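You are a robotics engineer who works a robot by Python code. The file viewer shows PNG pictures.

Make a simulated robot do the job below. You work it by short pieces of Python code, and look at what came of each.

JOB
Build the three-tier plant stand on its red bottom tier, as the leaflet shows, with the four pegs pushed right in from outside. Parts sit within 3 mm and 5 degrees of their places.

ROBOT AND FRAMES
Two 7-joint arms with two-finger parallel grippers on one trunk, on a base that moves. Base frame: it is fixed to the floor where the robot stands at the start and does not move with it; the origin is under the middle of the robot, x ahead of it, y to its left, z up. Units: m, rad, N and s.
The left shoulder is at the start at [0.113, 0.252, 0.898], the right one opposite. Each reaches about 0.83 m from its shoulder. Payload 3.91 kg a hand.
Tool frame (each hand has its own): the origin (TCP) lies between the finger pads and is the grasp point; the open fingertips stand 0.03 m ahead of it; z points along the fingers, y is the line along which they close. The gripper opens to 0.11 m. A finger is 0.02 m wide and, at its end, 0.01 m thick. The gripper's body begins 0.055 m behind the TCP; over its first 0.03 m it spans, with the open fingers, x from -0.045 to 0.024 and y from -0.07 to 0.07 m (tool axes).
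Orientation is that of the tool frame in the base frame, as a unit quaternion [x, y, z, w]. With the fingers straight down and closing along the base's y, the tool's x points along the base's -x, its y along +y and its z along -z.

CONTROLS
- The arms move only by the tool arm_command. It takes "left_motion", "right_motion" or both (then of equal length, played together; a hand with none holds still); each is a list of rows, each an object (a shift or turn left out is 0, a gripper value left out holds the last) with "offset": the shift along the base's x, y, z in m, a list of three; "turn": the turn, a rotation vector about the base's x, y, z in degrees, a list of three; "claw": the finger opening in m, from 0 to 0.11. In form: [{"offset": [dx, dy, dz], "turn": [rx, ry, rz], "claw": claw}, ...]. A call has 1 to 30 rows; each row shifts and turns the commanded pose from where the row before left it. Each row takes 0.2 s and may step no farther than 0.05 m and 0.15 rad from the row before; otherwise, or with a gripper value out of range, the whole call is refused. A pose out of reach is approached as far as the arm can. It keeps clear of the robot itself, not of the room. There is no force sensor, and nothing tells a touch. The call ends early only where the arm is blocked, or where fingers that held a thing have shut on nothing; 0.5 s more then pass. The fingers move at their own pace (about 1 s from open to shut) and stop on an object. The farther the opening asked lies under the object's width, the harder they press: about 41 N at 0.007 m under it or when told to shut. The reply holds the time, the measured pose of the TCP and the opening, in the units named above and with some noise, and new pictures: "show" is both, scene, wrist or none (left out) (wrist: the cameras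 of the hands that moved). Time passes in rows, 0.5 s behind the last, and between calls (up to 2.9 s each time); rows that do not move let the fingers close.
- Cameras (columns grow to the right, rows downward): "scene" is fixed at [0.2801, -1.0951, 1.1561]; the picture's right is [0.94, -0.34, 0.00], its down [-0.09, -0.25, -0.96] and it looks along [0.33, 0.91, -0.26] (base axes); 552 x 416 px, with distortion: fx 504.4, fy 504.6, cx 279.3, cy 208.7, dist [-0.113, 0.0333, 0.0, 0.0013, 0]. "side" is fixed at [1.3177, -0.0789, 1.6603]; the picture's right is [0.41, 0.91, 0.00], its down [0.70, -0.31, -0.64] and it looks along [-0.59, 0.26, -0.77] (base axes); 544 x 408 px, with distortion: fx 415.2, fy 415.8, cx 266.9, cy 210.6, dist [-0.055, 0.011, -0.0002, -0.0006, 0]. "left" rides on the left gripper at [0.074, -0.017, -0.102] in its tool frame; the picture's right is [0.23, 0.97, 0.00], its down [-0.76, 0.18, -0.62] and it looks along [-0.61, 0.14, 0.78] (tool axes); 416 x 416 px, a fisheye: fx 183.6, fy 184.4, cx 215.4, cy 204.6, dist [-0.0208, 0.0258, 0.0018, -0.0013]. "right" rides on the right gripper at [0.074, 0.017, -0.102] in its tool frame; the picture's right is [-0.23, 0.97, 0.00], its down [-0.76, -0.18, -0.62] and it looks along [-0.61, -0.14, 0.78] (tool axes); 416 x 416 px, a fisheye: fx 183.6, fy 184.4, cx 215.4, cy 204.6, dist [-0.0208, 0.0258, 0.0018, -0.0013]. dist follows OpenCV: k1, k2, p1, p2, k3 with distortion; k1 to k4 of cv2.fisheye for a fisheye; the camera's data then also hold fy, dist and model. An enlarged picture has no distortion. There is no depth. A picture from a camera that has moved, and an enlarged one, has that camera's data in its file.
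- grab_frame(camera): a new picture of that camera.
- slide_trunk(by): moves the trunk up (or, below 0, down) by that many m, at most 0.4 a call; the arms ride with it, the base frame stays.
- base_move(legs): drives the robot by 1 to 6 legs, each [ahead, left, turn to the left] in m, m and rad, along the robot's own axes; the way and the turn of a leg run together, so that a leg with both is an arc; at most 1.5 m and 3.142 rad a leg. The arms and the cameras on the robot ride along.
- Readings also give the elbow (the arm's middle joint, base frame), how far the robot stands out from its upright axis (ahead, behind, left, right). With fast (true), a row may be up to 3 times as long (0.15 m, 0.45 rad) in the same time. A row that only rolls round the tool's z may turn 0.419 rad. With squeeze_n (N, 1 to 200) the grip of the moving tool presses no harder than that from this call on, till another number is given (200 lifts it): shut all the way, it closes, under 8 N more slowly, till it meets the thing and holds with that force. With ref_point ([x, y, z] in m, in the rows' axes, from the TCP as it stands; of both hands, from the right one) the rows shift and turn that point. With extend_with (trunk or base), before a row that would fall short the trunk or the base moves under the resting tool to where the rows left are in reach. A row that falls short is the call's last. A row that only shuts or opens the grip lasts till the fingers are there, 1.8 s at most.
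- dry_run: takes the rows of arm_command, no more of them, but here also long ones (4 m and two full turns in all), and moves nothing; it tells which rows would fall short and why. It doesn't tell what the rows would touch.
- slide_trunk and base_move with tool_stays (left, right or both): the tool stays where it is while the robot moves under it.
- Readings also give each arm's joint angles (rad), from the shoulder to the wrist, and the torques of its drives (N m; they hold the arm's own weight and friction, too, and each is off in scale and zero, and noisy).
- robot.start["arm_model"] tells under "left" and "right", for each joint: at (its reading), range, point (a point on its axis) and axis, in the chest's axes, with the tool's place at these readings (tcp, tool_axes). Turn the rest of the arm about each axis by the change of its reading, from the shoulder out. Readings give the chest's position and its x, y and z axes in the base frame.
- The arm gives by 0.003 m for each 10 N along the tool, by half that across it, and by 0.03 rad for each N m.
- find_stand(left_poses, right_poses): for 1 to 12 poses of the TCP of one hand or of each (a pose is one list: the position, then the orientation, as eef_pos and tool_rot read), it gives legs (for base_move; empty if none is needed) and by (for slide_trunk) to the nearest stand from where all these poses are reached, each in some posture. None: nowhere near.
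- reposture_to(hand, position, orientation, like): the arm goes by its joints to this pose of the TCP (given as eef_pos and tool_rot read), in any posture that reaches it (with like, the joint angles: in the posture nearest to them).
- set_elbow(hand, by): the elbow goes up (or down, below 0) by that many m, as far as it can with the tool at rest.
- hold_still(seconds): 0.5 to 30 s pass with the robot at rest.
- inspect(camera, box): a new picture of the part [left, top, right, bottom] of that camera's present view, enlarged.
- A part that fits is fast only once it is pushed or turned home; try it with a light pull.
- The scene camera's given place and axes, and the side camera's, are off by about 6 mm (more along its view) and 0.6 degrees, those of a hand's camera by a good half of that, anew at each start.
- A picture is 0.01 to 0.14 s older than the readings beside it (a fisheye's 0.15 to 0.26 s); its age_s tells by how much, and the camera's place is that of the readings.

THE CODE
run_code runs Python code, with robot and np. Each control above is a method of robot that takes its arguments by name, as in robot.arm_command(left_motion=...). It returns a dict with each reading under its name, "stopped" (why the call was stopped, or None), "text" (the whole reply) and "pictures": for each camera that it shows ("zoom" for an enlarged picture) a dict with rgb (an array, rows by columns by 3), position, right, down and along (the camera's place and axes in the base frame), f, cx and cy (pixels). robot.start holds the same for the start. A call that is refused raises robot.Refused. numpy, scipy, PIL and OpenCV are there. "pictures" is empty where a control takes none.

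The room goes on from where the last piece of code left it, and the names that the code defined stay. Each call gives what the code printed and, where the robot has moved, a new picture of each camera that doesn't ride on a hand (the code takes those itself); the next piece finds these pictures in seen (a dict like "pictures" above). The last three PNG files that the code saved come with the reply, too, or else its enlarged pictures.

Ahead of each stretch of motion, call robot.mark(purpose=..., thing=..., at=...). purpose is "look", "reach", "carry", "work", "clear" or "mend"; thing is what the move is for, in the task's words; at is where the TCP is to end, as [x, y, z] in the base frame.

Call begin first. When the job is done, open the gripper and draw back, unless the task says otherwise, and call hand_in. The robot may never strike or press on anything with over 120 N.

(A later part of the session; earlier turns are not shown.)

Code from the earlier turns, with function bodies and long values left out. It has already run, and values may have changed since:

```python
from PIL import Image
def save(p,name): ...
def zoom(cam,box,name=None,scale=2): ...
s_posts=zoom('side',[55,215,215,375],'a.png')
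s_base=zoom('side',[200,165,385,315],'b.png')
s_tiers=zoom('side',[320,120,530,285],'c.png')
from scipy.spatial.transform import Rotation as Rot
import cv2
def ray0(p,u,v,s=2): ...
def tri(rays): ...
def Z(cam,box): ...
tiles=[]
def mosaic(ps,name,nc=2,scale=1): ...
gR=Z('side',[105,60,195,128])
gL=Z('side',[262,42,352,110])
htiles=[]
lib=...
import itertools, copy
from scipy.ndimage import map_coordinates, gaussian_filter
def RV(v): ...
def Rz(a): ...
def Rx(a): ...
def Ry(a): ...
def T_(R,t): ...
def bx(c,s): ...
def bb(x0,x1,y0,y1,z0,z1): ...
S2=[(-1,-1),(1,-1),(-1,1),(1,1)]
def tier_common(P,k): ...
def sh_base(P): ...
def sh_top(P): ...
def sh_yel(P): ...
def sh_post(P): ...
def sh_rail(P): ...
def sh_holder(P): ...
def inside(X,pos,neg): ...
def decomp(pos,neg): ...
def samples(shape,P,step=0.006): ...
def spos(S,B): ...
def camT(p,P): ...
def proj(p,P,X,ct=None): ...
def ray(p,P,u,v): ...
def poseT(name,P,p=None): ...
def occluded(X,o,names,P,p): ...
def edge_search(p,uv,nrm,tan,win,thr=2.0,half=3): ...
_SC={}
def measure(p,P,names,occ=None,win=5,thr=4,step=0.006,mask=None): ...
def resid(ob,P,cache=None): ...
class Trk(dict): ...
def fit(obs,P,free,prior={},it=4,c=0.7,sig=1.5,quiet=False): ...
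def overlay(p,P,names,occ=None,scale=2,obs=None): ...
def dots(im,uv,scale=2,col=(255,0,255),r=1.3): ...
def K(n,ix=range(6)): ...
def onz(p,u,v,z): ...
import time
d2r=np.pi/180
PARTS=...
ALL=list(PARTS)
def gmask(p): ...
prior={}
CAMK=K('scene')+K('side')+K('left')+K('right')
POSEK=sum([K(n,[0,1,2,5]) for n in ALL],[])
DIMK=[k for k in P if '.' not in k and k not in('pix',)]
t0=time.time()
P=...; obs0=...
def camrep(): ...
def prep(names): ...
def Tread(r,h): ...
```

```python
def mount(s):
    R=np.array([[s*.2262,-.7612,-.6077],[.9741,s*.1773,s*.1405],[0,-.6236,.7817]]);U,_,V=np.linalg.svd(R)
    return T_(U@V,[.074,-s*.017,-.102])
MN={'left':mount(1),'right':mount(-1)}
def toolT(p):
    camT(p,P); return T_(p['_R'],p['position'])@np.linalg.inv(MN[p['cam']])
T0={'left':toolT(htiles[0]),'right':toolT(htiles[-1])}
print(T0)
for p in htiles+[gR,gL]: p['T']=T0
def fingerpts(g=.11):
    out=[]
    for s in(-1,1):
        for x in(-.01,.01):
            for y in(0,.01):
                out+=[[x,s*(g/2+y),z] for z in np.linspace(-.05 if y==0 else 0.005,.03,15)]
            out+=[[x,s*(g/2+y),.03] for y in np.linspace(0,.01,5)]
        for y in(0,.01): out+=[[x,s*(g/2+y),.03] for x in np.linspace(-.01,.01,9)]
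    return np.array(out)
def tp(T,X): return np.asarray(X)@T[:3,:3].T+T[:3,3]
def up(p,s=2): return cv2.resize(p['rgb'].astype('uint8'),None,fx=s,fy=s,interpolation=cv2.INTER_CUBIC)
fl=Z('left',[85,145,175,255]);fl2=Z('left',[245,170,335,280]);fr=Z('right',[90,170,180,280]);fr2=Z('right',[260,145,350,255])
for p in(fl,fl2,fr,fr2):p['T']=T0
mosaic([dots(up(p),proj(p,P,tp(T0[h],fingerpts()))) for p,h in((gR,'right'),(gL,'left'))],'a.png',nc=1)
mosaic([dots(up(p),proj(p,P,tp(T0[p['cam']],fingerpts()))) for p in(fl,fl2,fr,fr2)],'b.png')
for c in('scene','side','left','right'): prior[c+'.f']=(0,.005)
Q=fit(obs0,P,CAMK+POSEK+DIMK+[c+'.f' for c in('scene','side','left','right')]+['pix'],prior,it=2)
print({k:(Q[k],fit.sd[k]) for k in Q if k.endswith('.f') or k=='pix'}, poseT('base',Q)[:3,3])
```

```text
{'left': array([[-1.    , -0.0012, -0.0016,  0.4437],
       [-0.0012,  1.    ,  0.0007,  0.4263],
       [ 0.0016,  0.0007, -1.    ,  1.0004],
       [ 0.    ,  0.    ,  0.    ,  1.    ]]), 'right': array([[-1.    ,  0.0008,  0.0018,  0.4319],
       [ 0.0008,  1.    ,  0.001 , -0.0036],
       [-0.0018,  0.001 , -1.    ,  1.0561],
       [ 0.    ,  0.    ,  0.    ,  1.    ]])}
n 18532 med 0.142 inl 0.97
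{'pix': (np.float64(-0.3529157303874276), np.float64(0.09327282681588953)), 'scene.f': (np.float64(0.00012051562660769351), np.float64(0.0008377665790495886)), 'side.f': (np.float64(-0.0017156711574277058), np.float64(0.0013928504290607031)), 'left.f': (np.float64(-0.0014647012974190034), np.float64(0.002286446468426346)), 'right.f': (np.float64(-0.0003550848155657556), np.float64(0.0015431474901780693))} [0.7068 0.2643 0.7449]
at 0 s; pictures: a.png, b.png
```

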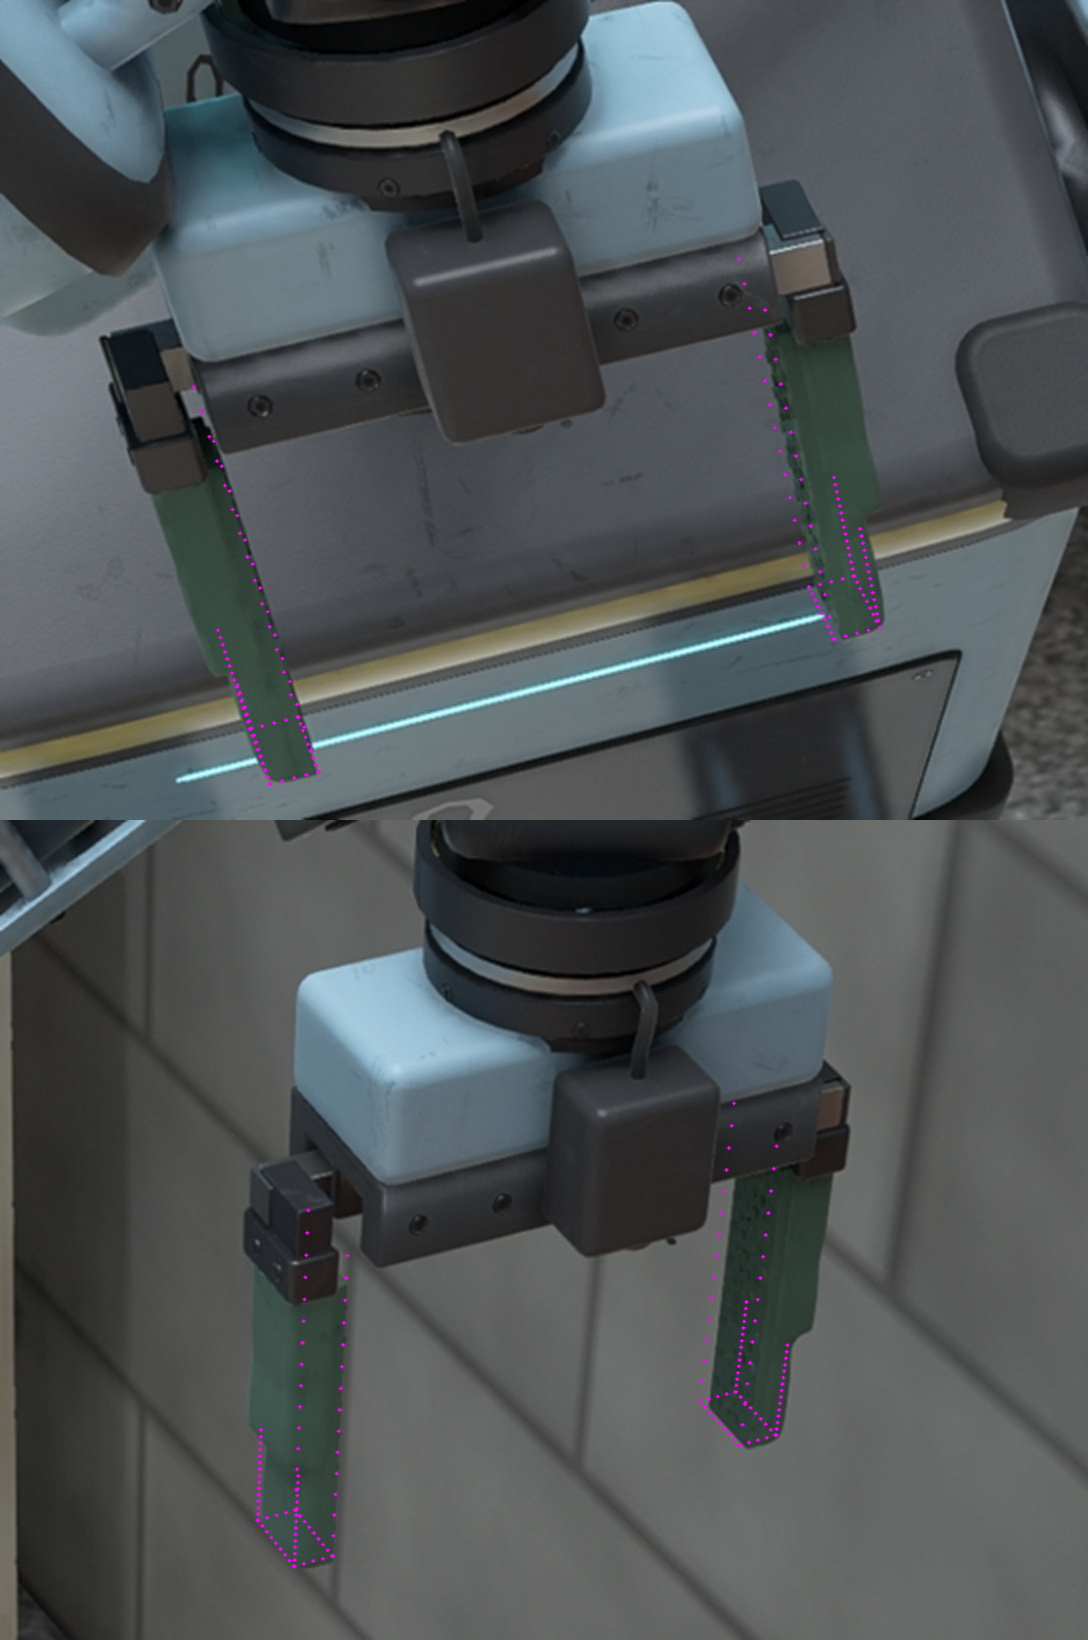

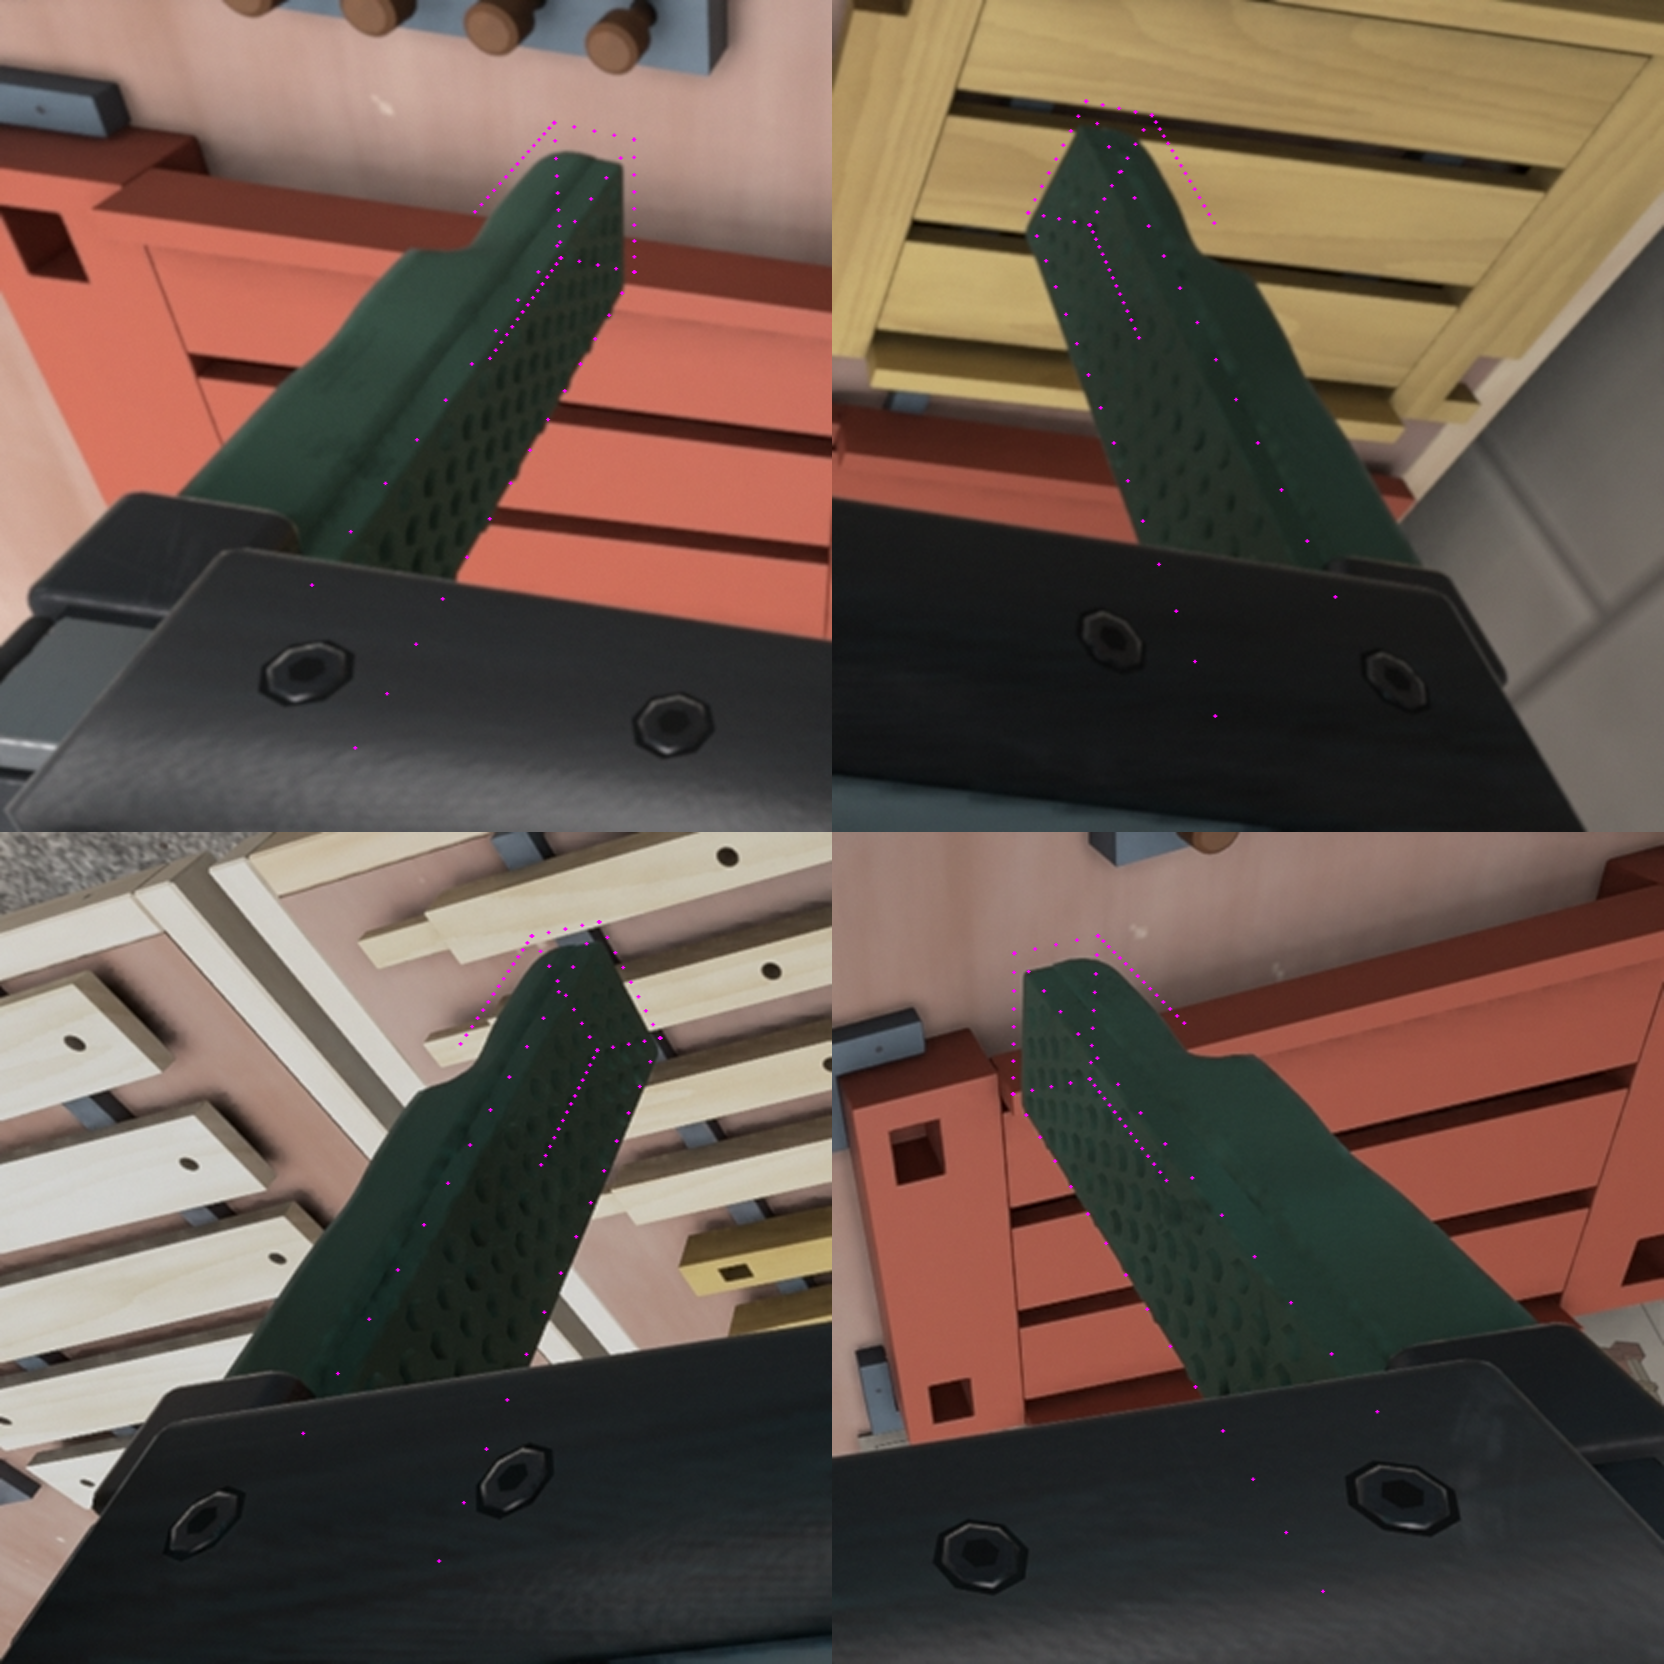

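```python
P.update(sx=.024,sy1=.027,sy2=.05,sz=-.065,fx=.0085,fy=0.,fz=.03)
prior.update(sx=(.024,.002),fy=(0,.0005),fz=(.03,.0005))
GK=['sx','sy1','sy2','sz','fx','fy','fz']
def gpt(P,k,g=.11):
    if k[0]=='s': return np.array([k[1]*P['sx'],np.sign(k[2])*P['sy%d'%abs(k[2])],P['sz']])
    return np.array([k[1]*P['fx'],k[2]*(g/2+P['fy']),P['fz']])
def gobs(p,h,lst,off=(0,0),s=2,w=2.,g=.11):
    uv=(np.array([l[1] for l in lst])-off+.5)/s-.5
    ws=np.array([w if l[0][0]=='s' else w/2 for l in lst])[:,None]
    def fn(P): return ((proj(p,P,tp(p['T'][h],[gpt(P,l[0],g) for l in lst]))-uv)*ws).ravel()
    return dict(fn=fn,p=p)
gob=[gobs(fl,'left',[(('s',1,-2),(306,672)),(('s',1,-1),(673,722)),(('f',1,-1),(623,165)),(('f',-1,-1),(624,291))]),
gobs(fl2,'left',[(('s',1,1),(1111,639)),(('s',1,2),(1396,679)),(('f',1,1),(1083,124)),(('f',-1,1),(1027,231))],(832,0)),
gobs(fr,'right',[(('s',1,-2),(203,1521)),(('s',1,-1),(514,1479)),(('f',1,-1),(602,941)),(('f',-1,-1),(657,1049))],(0,832)),
gobs(fr2,'right',[(('s',1,1),(980,1554)),(('s',1,2),(1403,1495)),(('f',1,1),(1024,972)),(('f',-1,1),(1022,1102))],(832,832)),
gobs(gR,'right',[(('s',-1,-2),(260,405)),(('s',-1,-1),(369,380)),(('s',-1,1),(626,319)),(('s',-1,2),(731,294)),(('f',-1,-1),(320,772)),(('f',-1,1),(836,641))]),
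gobs(gL,'left',[(('s',-1,-2),(419,1224)),(('s',-1,-1),(503,1203)),(('s',-1,2),(783,1132)),(('f',-1,1),(746,1449)),(('f',1,1),(709,1409))],(0,2*gR['rgb'].shape[0]))]
P['pix']=-.4
P=fit(obs0+gob,P,CAMK+POSEK+DIMK+GK,prior,it=3,c=30)
P=fit(obs0+gob,P,CAMK+POSEK+DIMK+GK,prior,it=2,c=2)
camrep();prep(ALL);print({k:P[k] for k in GK})
for o in gob: print(np.round(o['fn'](P),1))
```

```text
n 18586 med 0.152 inl 0.97
n 18586 med 0.15 inl 0.97
scene [ 0.8303  6.633   6.5601 11.2487 -1.6081 -5.639 ] [0.6072 0.5744 0.5994 0.1385 0.422  0.2179]
side [-4.3785 -0.6137 -2.7156  3.936   0.5503 -0.2697] [0.6185 0.4988 0.5988 0.2775 0.4729 0.3355]
left [ 2.9018 -3.1194 -6.9387 -5.459  -7.7408 -3.1711] [0.083  0.3508 0.4663 0.4489 0.4081 0.359 ]
right [-1.0351 -0.3298  1.5972  5.1254  2.9218 -4.0817] [0.0726 0.3485 0.4644 0.3897 0.2962 0.3556]
base [0.7046 0.2646 0.744 ] 3.81 [0.1894 0.1429 0.5668 0.     0.     0.4745]
yel [0.5861 0.6882 0.7258] 4.81 [0.2636 0.2124 0.5709 0.     0.     0.4821]
top [0.8557 0.7061 0.7259] 2.82 [0.293  0.2679 0.5733 0.     0.     0.4991]
holder [0.5099 0.2517 0.7285] 3.77 [0.1677 0.127  0.5708 0.     0.     0.9648]
r1 [ 0.7781 -0.1616  0.7361] 92.84 [0.2891 0.2042 0.5687 0.     0.     0.6603]
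r2 [ 0.8381 -0.1576  0.7361] 94.82 [0.308  0.2175 0.5702 0.     0.     0.7004]
p1 [ 0.5331 -0.0219  0.7202] 3.8 [0.1954 0.1552 0.5673 0.     0.     0.5295]
p2 [ 0.5914 -0.024   0.7202] 3.82 [0.206  0.1573 0.5671 0.     0.     0.5381]
p3 [ 0.6489 -0.0142  0.7202] 3.82 [0.2152 0.162  0.5674 0.     0.     0.5303]
p4 [ 0.7072 -0.0163  0.7203] 3.83 [0.2327 0.1704 0.5681 0.     0.     0.5332]
{'sx': np.float64(0.023313905451136423), 'sy1': np.float64(0.02522117476293718), 'sy2': np.float64(0.04602854301312603), 'sz': np.float64(-0.06421716284719443), 'fx': np.float64(0.009529225895127023), 'fy': np.float64(0.0007789227970776476), 'fz': np.float64(0.029891522996067288)}
[ 0.3 -2.3  0.6  0.5  0.5 -1.1  0.5 -2.1]
[ 0.5  0.5  0.1  1.4 -1.6  0.2 -0.9 -1.5]
[-0.3 -1.7  0.1 -2.2 -0.2 -0.1  1.1  0.5]
[ 0.4  0.3 -0.2  1.6 -0.3  1.3 -0.4  2.2]
[-3.1  1.2 -3.5  0.6 -2.3  0.7 -2.8  1.1 -2.   0.8  2.  -0.8]
[-0.4 -0.6 -0.4 -0.9  0.9 -1.   0.5 -1.3 -0.  -2.1]
at 0 s; pictures: none, as the robot has not moved
```

```python
lib2=r'''
def generic(p,P,Xf,win=4,thr=4,w=1.,half=1,keep=None):
    # Xf(P)-> X (n,3), tangent (n,3)
    X,Tn=Xf(P);uv=proj(p,P,X);t=proj(p,P,X+1e-5*Tn)-uv;t/=np.linalg.norm(t,axis=1)[:,None];nr=np.stack([-t[:,1],t[:,0]],1)
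    H,W=p['rgb'].shape[:2];m=(uv[:,0]>win+3)&(uv[:,0]<W-win-4)&(uv[:,1]>win+3)&(uv[:,1]<H-win-4)
    if keep is not None: m&=keep(X,uv)
    if m.sum()<3: return []
    off,g=edge_search(p,uv,nr,t,win,half=half);m0=m.copy();m&=g>thr;u1=uv+off[:,None]*nr
    if m.sum()<3: return []
    return [dict(fn=lambda Q:((proj(p,Q,Xf(Q)[0][m])-u1[m])*nr[m]).sum(1)*w,p=p,uv=u1[m],all=uv[m0])]
def holecirc(n,p,side=None):
    a=np.linspace(0,2*np.pi,24,endpoint=False)
    T=poseT(n,P,p);s=side or np.sign((camT(p,P)[1]-T[:3,3])@T[:3,1])
    def Xf(Q):
        T=poseT(n,Q,p);X=np.stack([Q['hr']*np.cos(a),0*a+s*0.0100,Q['hz']+Q['hr']*np.sin(a)],1)
        return tp(T,X),np.stack([-np.sin(a),0*a,np.cos(a)],1)@T[:3,:3].T
    return Xf
def pegsil(n,p,zmin=-0.012,ends=True):
    # peg frame: origin at head underside centre, z toward head top
    def Xf(Q):
        T=poseT(n,Q,p);o=camT(p,Q)[1];z=T[:3,2];v=o-T[:3,3];vz=v@z;v=v-vz*z;D=np.linalg.norm(v);v/=D;e=np.cross(z,v)
        X=[];Tn=[]
        for r,zs in((Q['gR'],np.linspace(.0035,Q['gH']-.0035,7)),(Q['gr'],np.linspace(zmin,-.002,9))):
            for s in(-1,1):
                for zz in zs: X.append(T[:3,3]+zz*z+r*(s*e*np.sqrt(1-(r/D)**2)+v*r/D));Tn.append(z)
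        if ends:
            for zz,sg in((Q['gH']-Q['gc'],1),(Q['gc2'],-1)):
                for a in np.linspace(-1.1,1.1,9):
                    k=-sg*np.sign(vz-zz);el=abs(np.arctan2(vz-zz,D));r=Q['gR'];z2=zz
                    if np.tan(el)<np.cos(a): r=Q['gR']-(Q['gc'] if sg>0 else Q['gc2']);z2=Q['gH'] if sg>0 else 0
                    X.append(T[:3,3]+z2*z+r*(k*np.cos(a)*v+np.sin(a)*e));Tn.append(-k*np.sin(a)*v+np.cos(a)*e)
        return np.array(X),np.array(Tn)
    return Xf
def sh_peg(P): return [bx([0,0,.009],[.0135,.0135,.018])],[]
def pegkeep(n,p,occ=()):
    def k(X,uv):
        T=poseT(n,P,p);o=camT(p,P)[1];m=~occluded(X,o,[q for q in occ if q!=n],P,p)
        A=(X-T[:3,3])@T[:3,:3];O=(o-T[:3,3])@T[:3,:3];D=O-A;D/=np.linalg.norm(D,axis=1)[:,None]
        Q=A[:,None]+D[:,None]*np.linspace(0,.06,120)[None,:,None]
        hid=((np.hypot(Q[...,0],Q[...,1])<P['gR']+.0003)&(Q[...,2]>0)&(Q[...,2]<P['gH'])).any(1)&(A[:,2]<-.001)
        mk=p.get('mask')
        if mk is not None: m&=~mk[np.clip(uv[:,1].astype(int),0,mk.shape[0]-1),np.clip(uv[:,0].astype(int),0,mk.shape[1]-1)]
        return m&~hid
    return k
def Zat(cam,X,size=None):
    p=REF[cam] if cam in REF else dict(robot.grab_frame(camera=cam)['pictures'][cam],cam=cam)
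    uv=np.reshape(proj(p,P,X),(-1,2));c=(uv.min(0)+uv.max(0))/2;H,W=p['rgb'].shape[:2]
    w=size or W/6.;w=max(w,np.ptp(uv[:,0])*1.15,np.ptp(uv[:,1])*1.15*W/H);h=w*H/W
    c=np.clip(c,[w/2,h/2],[W-w/2,H-h/2])
    return Z(cam,[c[0]-w/2,c[1]-h/2,c[0]+w/2,c[1]+h/2])
'''
exec(lib2)
REF={c:dict(robot.start['pictures'][c],cam=c) for c in('scene','side')}
print({k:v for k,v in REF['scene'].items() if k!='rgb'})
P.update(hr=.0047,hz=.130,gR=.008,gr=.004,gH=.018,gc=.002,gc2=.001)
Th=poseT('holder',P)
PEGS=['g1','g2','g3','g4']
for n,y in zip(PEGS,[-.054,-.018,.018,.054]): PARTS[n]=(sh_peg,T_(np.eye(3),tp(Th,[0,y,.018])))
for win in(5,3,2):
    oh=sum([generic(p,P,holecirc(n,p),win) for p in tiles+htiles for n in('p1','p2','p3','p4')],[])
    P=fit(oh,P,['hr','hz'])
    og=sum([generic(p,P,pegsil(n,p),win,keep=pegkeep(n,p,PEGS)) for p in tiles+htiles for n in PEGS],[])
    P=fit(og,P,['gR','gr','gH','gc','gc2']+sum([K(n,[0,1,2]) for n in PEGS],[]))
print({k:P[k] for k in['hr','hz','gR','gr','gH','gc','gc2']});prep(PEGS)
for n in PEGS: print(tp(np.linalg.inv(Th),poseT(n,P)[:3,3]))
def onz(p,u,v,z,s=1):
    o,d=ray(p,P,(u+.5)/s-.5,(v+.5)/s-.5); return o+d*(z-o[2])/d[2]
def tri2(*a): return tri([ray(p,P,(u+.5)/s-.5,(v+.5)/s-.5) for p,u,v,s in a])
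A=Z('scene',[0,0,552,416]);B=Z('side',[0,0,544,408])
Image.fromarray(up(A,2.5)).save('a.png');Image.fromarray(up(B,2.5)).save('b.png')
ims=[]
for p in (tiles[6],tiles[31],htiles[1],htiles[11]):
    im=up(p,1.5)
    for o in og:
        if o['p'] is p: dots(im,o['all'],1.5,(0,255,255),1)
    ims.append(im)
mosaic(ims,'c.png')
```

```text
{'position': array([ 0.2801, -1.0951,  1.1561]), 'right': array([ 0.9411, -0.3382,  0.    ]), 'down': array([-0.0889, -0.2474, -0.9648]), 'along': array([ 0.3263,  0.908 , -0.2629]), 'f': 504.4, 'cx': 279.3, 'cy': 208.7, 'fy': 504.6, 'dist': array([-0.113 ,  0.0333,  0.    ,  0.0013,  0.    ]), 'model': 'radial', 'age_s': 0.099, 'cam': 'scene'}
n 786 med 0.485 inl 0.93
n 1128 med 0.137 inl 0.97
n 793 med 0.505 inl 0.92
n 1148 med 0.127 inl 0.99
n 800 med 0.508 inl 0.92
n 1147 med 0.125 inl 0.99
{'hr': np.float64(0.004601662917751183), 'hz': np.float64(0.12984518249730986), 'gR': np.float64(0.007981601330318031), 'gr': np.float64(0.003973957908173892), 'gH': np.float64(0.01729642525552281), 'gc': np.float64(0.00202339125751606), 'gc2': np.float64(0.00036572221893298835)}
g1 [0.5135 0.1978 0.7479] 0.0 [0.0596 0.1037 0.2146 0.     0.     0.    ]
g2 [0.5111 0.2337 0.748 ] 0.0 [0.0788 0.0881 0.2508 0.     0.     0.    ]
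g3 [0.5087 0.2697 0.748 ] 0.0 [0.0701 0.0744 0.2465 0.     0.     0.    ]
g4 [0.5063 0.3056 0.7479] 0.0 [0.0718 0.0792 0.2552 0.     0.     0.    ]
[ 0.     -0.054   0.0194]
[ 0.     -0.018   0.0195]
[0.     0.018  0.0195]
[-0.      0.054   0.0194]
at 0 s; pictures: a.png, b.png, c.png
```

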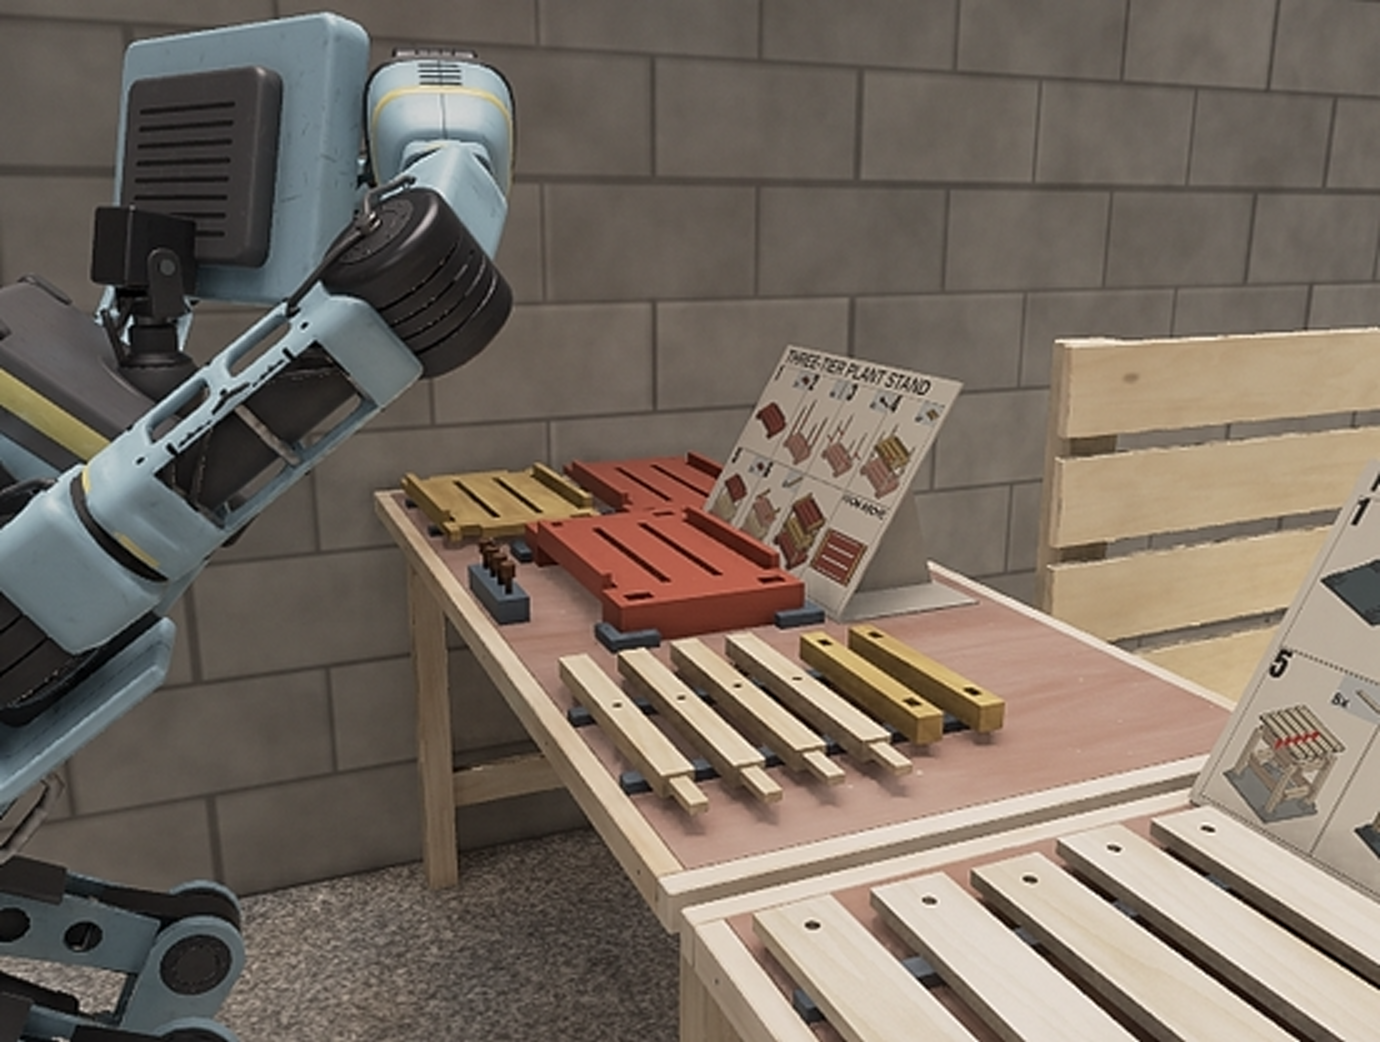

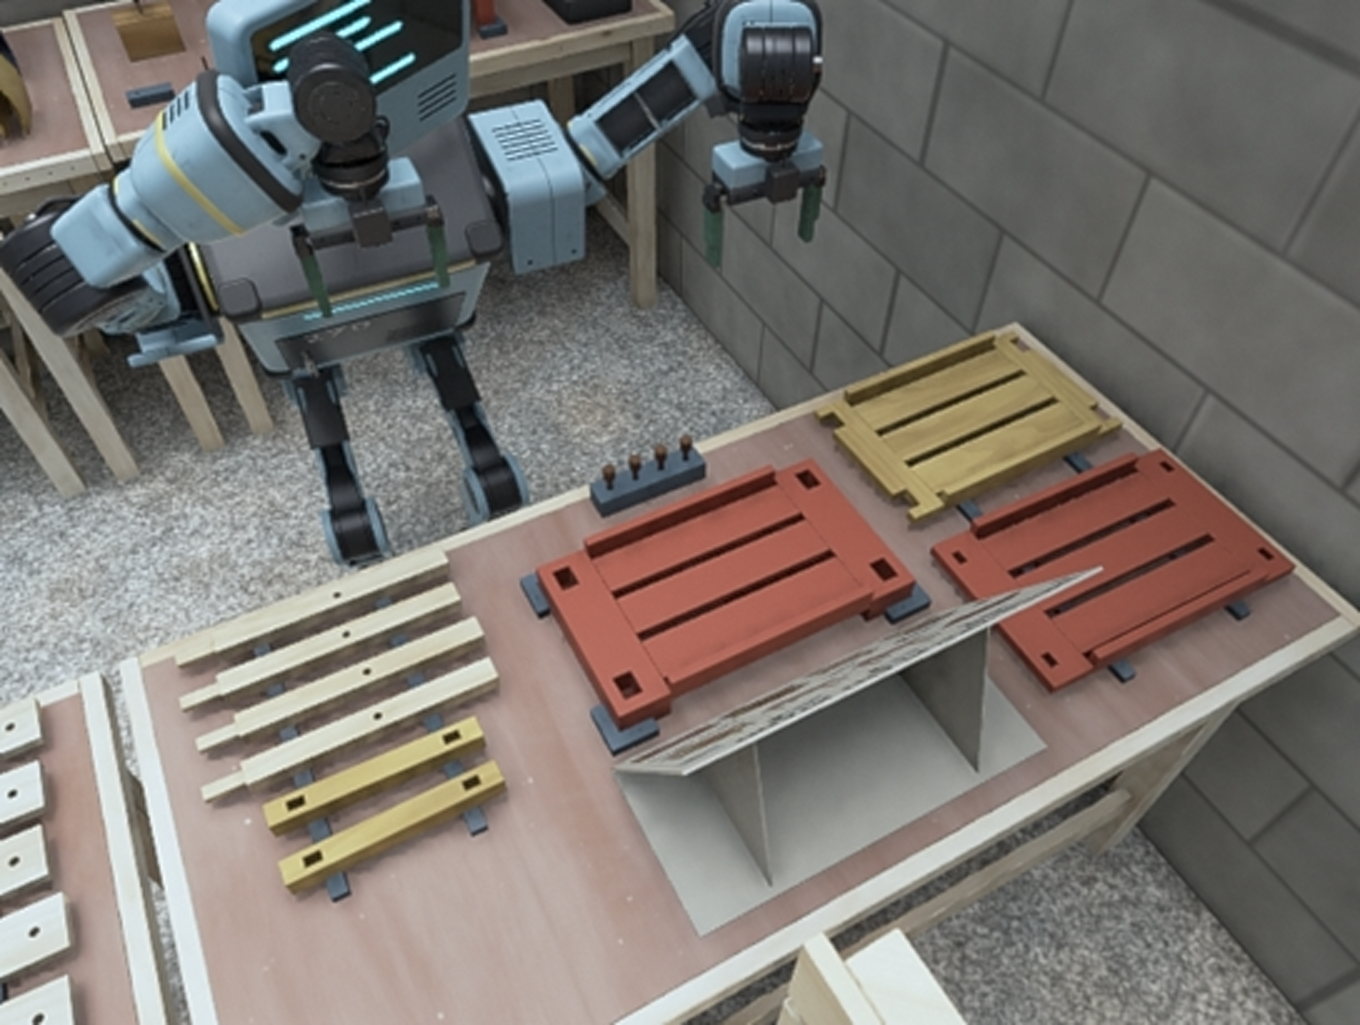

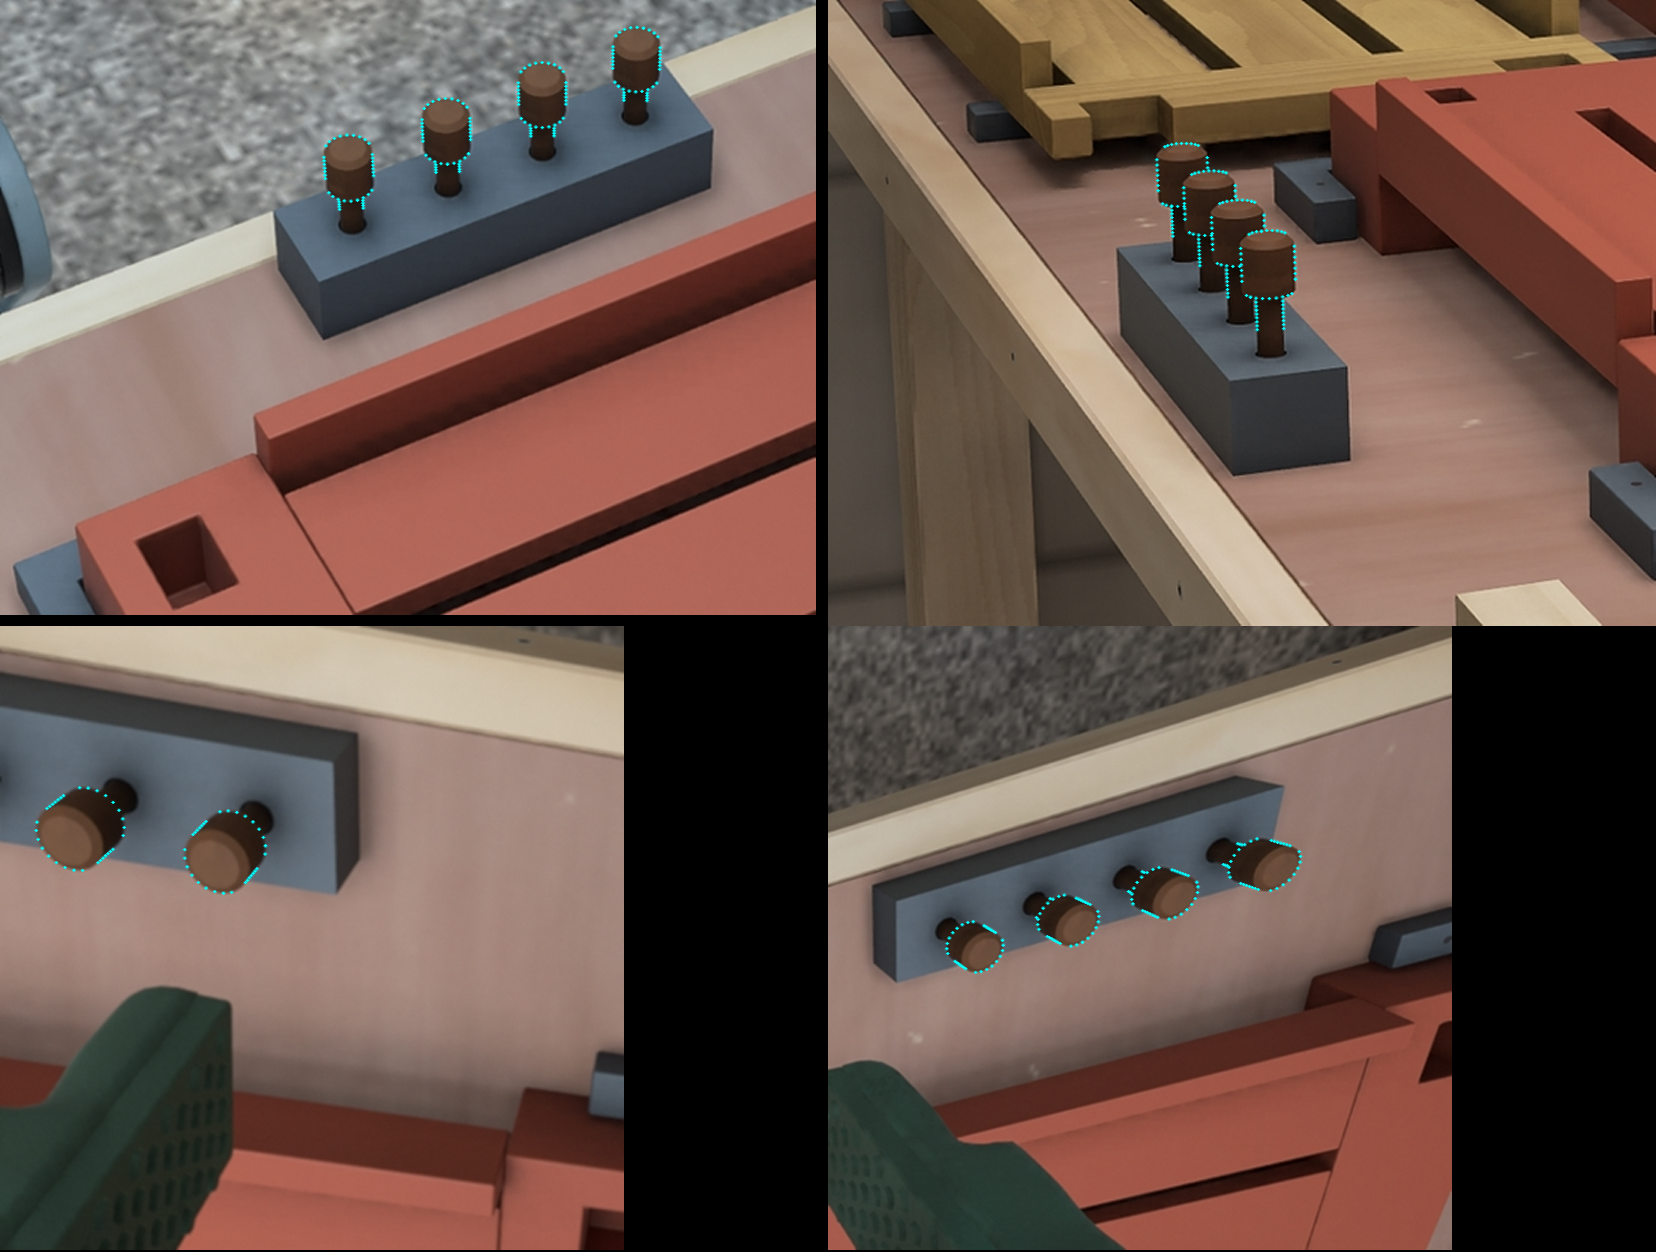

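```python
s=2.5
print('leaflet TL',tri2((A,788,345,s),(B,1101,568,s)))
print('leaflet TR',tri2((A,963,380,s),(B,688,773,s)))
print('leaflet BR',tri2((A,838,622,s),(B,614,770,s)))
print('leaflet foot',onz(B,700,935,.7,s),onz(B,1046,746,.7,s))
print('table',onz(B,121,661,.698,s),onz(B,1012,321,.698,s),onz(A,375,492,.698,s),onz(B,1358,622,.698,s))
print('wall',onz(A,240,897,0,s),onz(A,580,828,0,s),onz(B,660,270,0,s),onz(B,775,405,0,s))
print('leg',onz(A,432,888,0,s),onz(A,457,885,0,s))
print('knee',tri2((A,195,960,s),(B,335,535,s)))
print('chest low edge',tri2((A,0,800,s),(B,275,372,s)))
print('head front bottom', ray(A,P,335/s,300/s))
print('other leaflet',onz(A,1195,805,.7,s))
# hole offset check
def hc2(n,p):
    a=np.linspace(0,2*np.pi,24,endpoint=False)
    def Xf(Q):
        T=poseT(n,Q,p);X=np.stack([Q['hx']+Q['hr']*np.cos(a),0*a+Q['hy'],Q['hz']+Q['hr']*np.sin(a)],1)
        return tp(T,X),np.stack([-np.sin(a),0*a,np.cos(a)],1)@T[:3,:3].T
    return Xf
P.update(hx=0,hy=.01)
oh=sum([generic(p,P,hc2(n,p),2) for p in tiles+htiles for n in('p1','p2','p3','p4')],[])
Q=fit(oh,P,['hr','hz','hx','hy']);print([Q[k] for k in['hr','hz','hx','hy']])
def toolR(yaw,tilt,camside):
    # closing along the stand's x; tool z leans by tilt (deg) toward +y; tool x (camera) toward camside*y
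    t=tilt*d2r;z=np.array([0,np.sin(t),-np.cos(t)]);x=camside*np.array([0,np.cos(t),np.sin(t)])
    return Rz(yaw*d2r)@np.stack([x,np.cross(z,x),z],1)
def pq(T): return [float(v) for v in np.r_[T[:3,3],Rot.from_matrix(T[:3,:3]).as_quat()]]
print(robot.find_stand(left_poses=[pq(T_(toolR(2.8,0,1),[.856,.706,.74])),pq(T_(toolR(4.8,0,1),[.586,.688,.74])),pq(T_(toolR(3.8,0,1),[.705,.265,1.08]))]))
print(robot.find_stand(right_poses=[pq(T_(toolR(3.8,45,-1),[.54,-.2,.72])),pq(T_(toolR(3.8,45,-1),[.72,-.2,.72])),pq(T_(toolR(3.8,45,-1),[.775,.435,.92]))]))
print(robot.dry_run(right_motion=[dict(offset=[.11,-.2,-.3],turn=[0,0,90])]))
```

```text
leaflet TL (array([0.9795, 0.4882, 0.9623]), [0.83, 0.83])
leaflet TR (array([1.0108, 0.0723, 0.9656]), [0.55, 0.55])
leaflet BR (array([0.8603, 0.0622, 0.6996]), [0.04, 0.04])
leaflet foot [1.0479 0.0727 0.7   ] [1.0207 0.4906 0.7   ]
table [ 0.5101 -0.3958  0.698 ] [0.42   0.8925 0.698 ] [0.4242 0.8943 0.698 ] [1.038  0.9238 0.698 ]
wall [0.1562 0.9012 0.    ] [0.7673 0.9422 0.    ] [-0.8054  0.8463  0.    ] [-0.198   0.8815  0.    ]
leg [0.4718 0.8218 0.    ] [0.5144 0.8172 0.    ]
knee (array([ 0.2074, -0.1352,  0.5157]), [36.98, 36.98])
chest low edge (array([ 0.0721, -0.1475,  0.7062]), [14.21, 14.21])
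head front bottom (array([ 0.2824, -1.0911,  1.148 ]), array([ 0.0508,  0.9963, -0.0699]))
other leaflet [ 0.9348 -0.4196  0.7   ]
n 800 med 0.166 inl 1.0
[np.float64(0.004603324772306237), np.float64(0.1297188529199841), np.float64(-8.3751165885465e-06), np.float64(0.009615152973654006)]
{'stopped': None, 'text': 'legs: [[0.3, 0.15, 0.0], [0.0, 0.0, -0.262]]\nby: 0.0', 'legs': [[0.3, 0.15, 0.0], [0.0, 0.0, -0.262]], 'by': 0.0, 'pictures': {}}
{'stopped': None, 'text': 'legs: [[0.3, 0.225, 0.0]]\nby: 0.0', 'legs': [[0.3, 0.225, 0.0]], 'by': 0.0, 'pictures': {}}
{'stopped': None, 'text': 'right hand would fall short: row 1 (row 1: joint 6, 7 at its end (1 is at the shoulder); short by 0.099 m and 0.401 rad; another posture of the arm reaches the last pose; with extend_with the robot looks for a place from which the rows are in reach)', 'right hand would fall short': 'row 1 (row 1: joint 6, 7 at its end (1 is at the shoulder); short by 0.099 m and 0.401 rad; another posture of the arm reaches the last pose; with extend_with the robot looks for a place from which the rows are in reach)', 'pictures': {}}
at 0 s; pictures: scene, side
```

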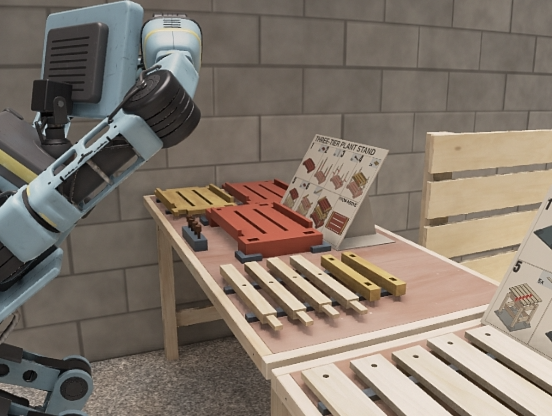

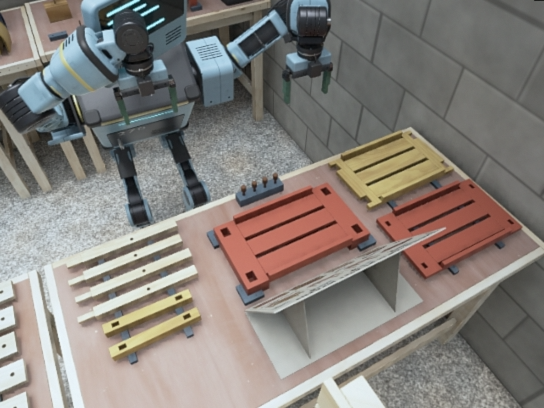

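```python
leg=Z('scene',[0,250,180,416]); leg2=Z('side',[60,90,260,240])
mosaic([leg,leg2],'a.png',scale=1.5)
t0=time.time()
def dr(h,T):
    Tc=T0[h];rv=Rot.from_matrix(T[:3,:3]@Tc[:3,:3].T).as_rotvec()
    return robot.dry_run(**{h+'_motion':[dict(offset=(T[:3,3]-Tc[:3,3]).tolist(),turn=np.degrees(rv).tolist())]})['text']
Rf=np.array([[0,0,1],[0,1,0],[-1,0,0.]])
for x,z in[(.85,1.1),(.85,1.3),(.8,1.4),(.75,1.5),(.7,1.6),(.6,1.7),(.9,1.2)]:
    print(x,z,dr('left',T_(Rf,[x,.25,z])), robot.find_stand(left_poses=[pq(T_(Rf,[x,.25,z]))])['text'],time.time()-t0)
```

```text
0.85 1.1 left hand would fall short: row 1 (row 1: joint 2 at its end (1 is at the shoulder); short by 0.028 m and 0.105 rad; another posture of the arm reaches the last pose; with extend_with the robot looks for a place from which the rows are in reach) legs: [[0.075, 0.0, 0.0]]
by: 0.0 0.793830394744873
0.85 1.3 left hand would fall short: row 1 (row 1: joint 2 at its end (1 is at the shoulder); short by 0.187 m and 0.559 rad; the last pose is in reach with the trunk moved by 0.15 m; with extend_with the robot looks for a place from which the rows are in reach) legs: [[0.15, 0.0, 0.0]]
by: 0.1 1.5681464672088623
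0.8 1.4 left hand would fall short: row 1 (row 1: joint 2 at its end (1 is at the shoulder); short by 0.243 m and 0.681 rad; the last pose is in reach with the trunk moved by 0.15 m; with extend_with the robot looks for a place from which the rows are in reach) legs: [[0.15, 0.0, 0.0]]
by: 0.2 2.4343230724334717
0.75 1.5 left hand would fall short: row 1 (row 1: joint 2 at its end (1 is at the shoulder); short by 0.313 m and 0.803 rad; the last pose is in reach with the trunk moved by 0.3 m; with extend_with the robot looks for a place from which the rows are in reach) legs: [[0.15, 0.0, 0.0]]
by: 0.3 3.2820868492126465
0.7 1.6 left hand would fall short: row 1 (row 1: joint 2 at its end (1 is at the shoulder); short by 0.392 m and 0.908 rad; the last pose is in reach with the trunk moved by 0.25 m; with extend_with the robot looks for a place from which the rows are in reach) legs: [[0.15, 0.0, 0.0]]
by: 0.3 4.048137426376343
0.6 1.7 left hand would fall short: row 1 (row 1: joint 2, 6 at its end (1 is at the shoulder); short by 0.452 m and 0.96 rad; the last pose is in reach with the trunk moved by 0.3 m; with extend_with the robot looks for a place from which the rows are in reach) legs: [[0.225, 0.0, 0.0]]
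by: 0.3 4.944595813751221
0.9 1.2 left hand would fall short: row 1 (row 1: joint 2 at its end (1 is at the shoulder); short by 0.156 m and 0.471 rad; no clear posture reaches the last pose from here; it does with the base 0.1 m ahead and 0.0 to the left; with extend_with the robot looks for a place from which the rows are in reach) legs: [[0.15, 0.0, 0.0]]
by: 0.1 5.905721664428711
at 0 s; pictures: scene, side, a.png
```

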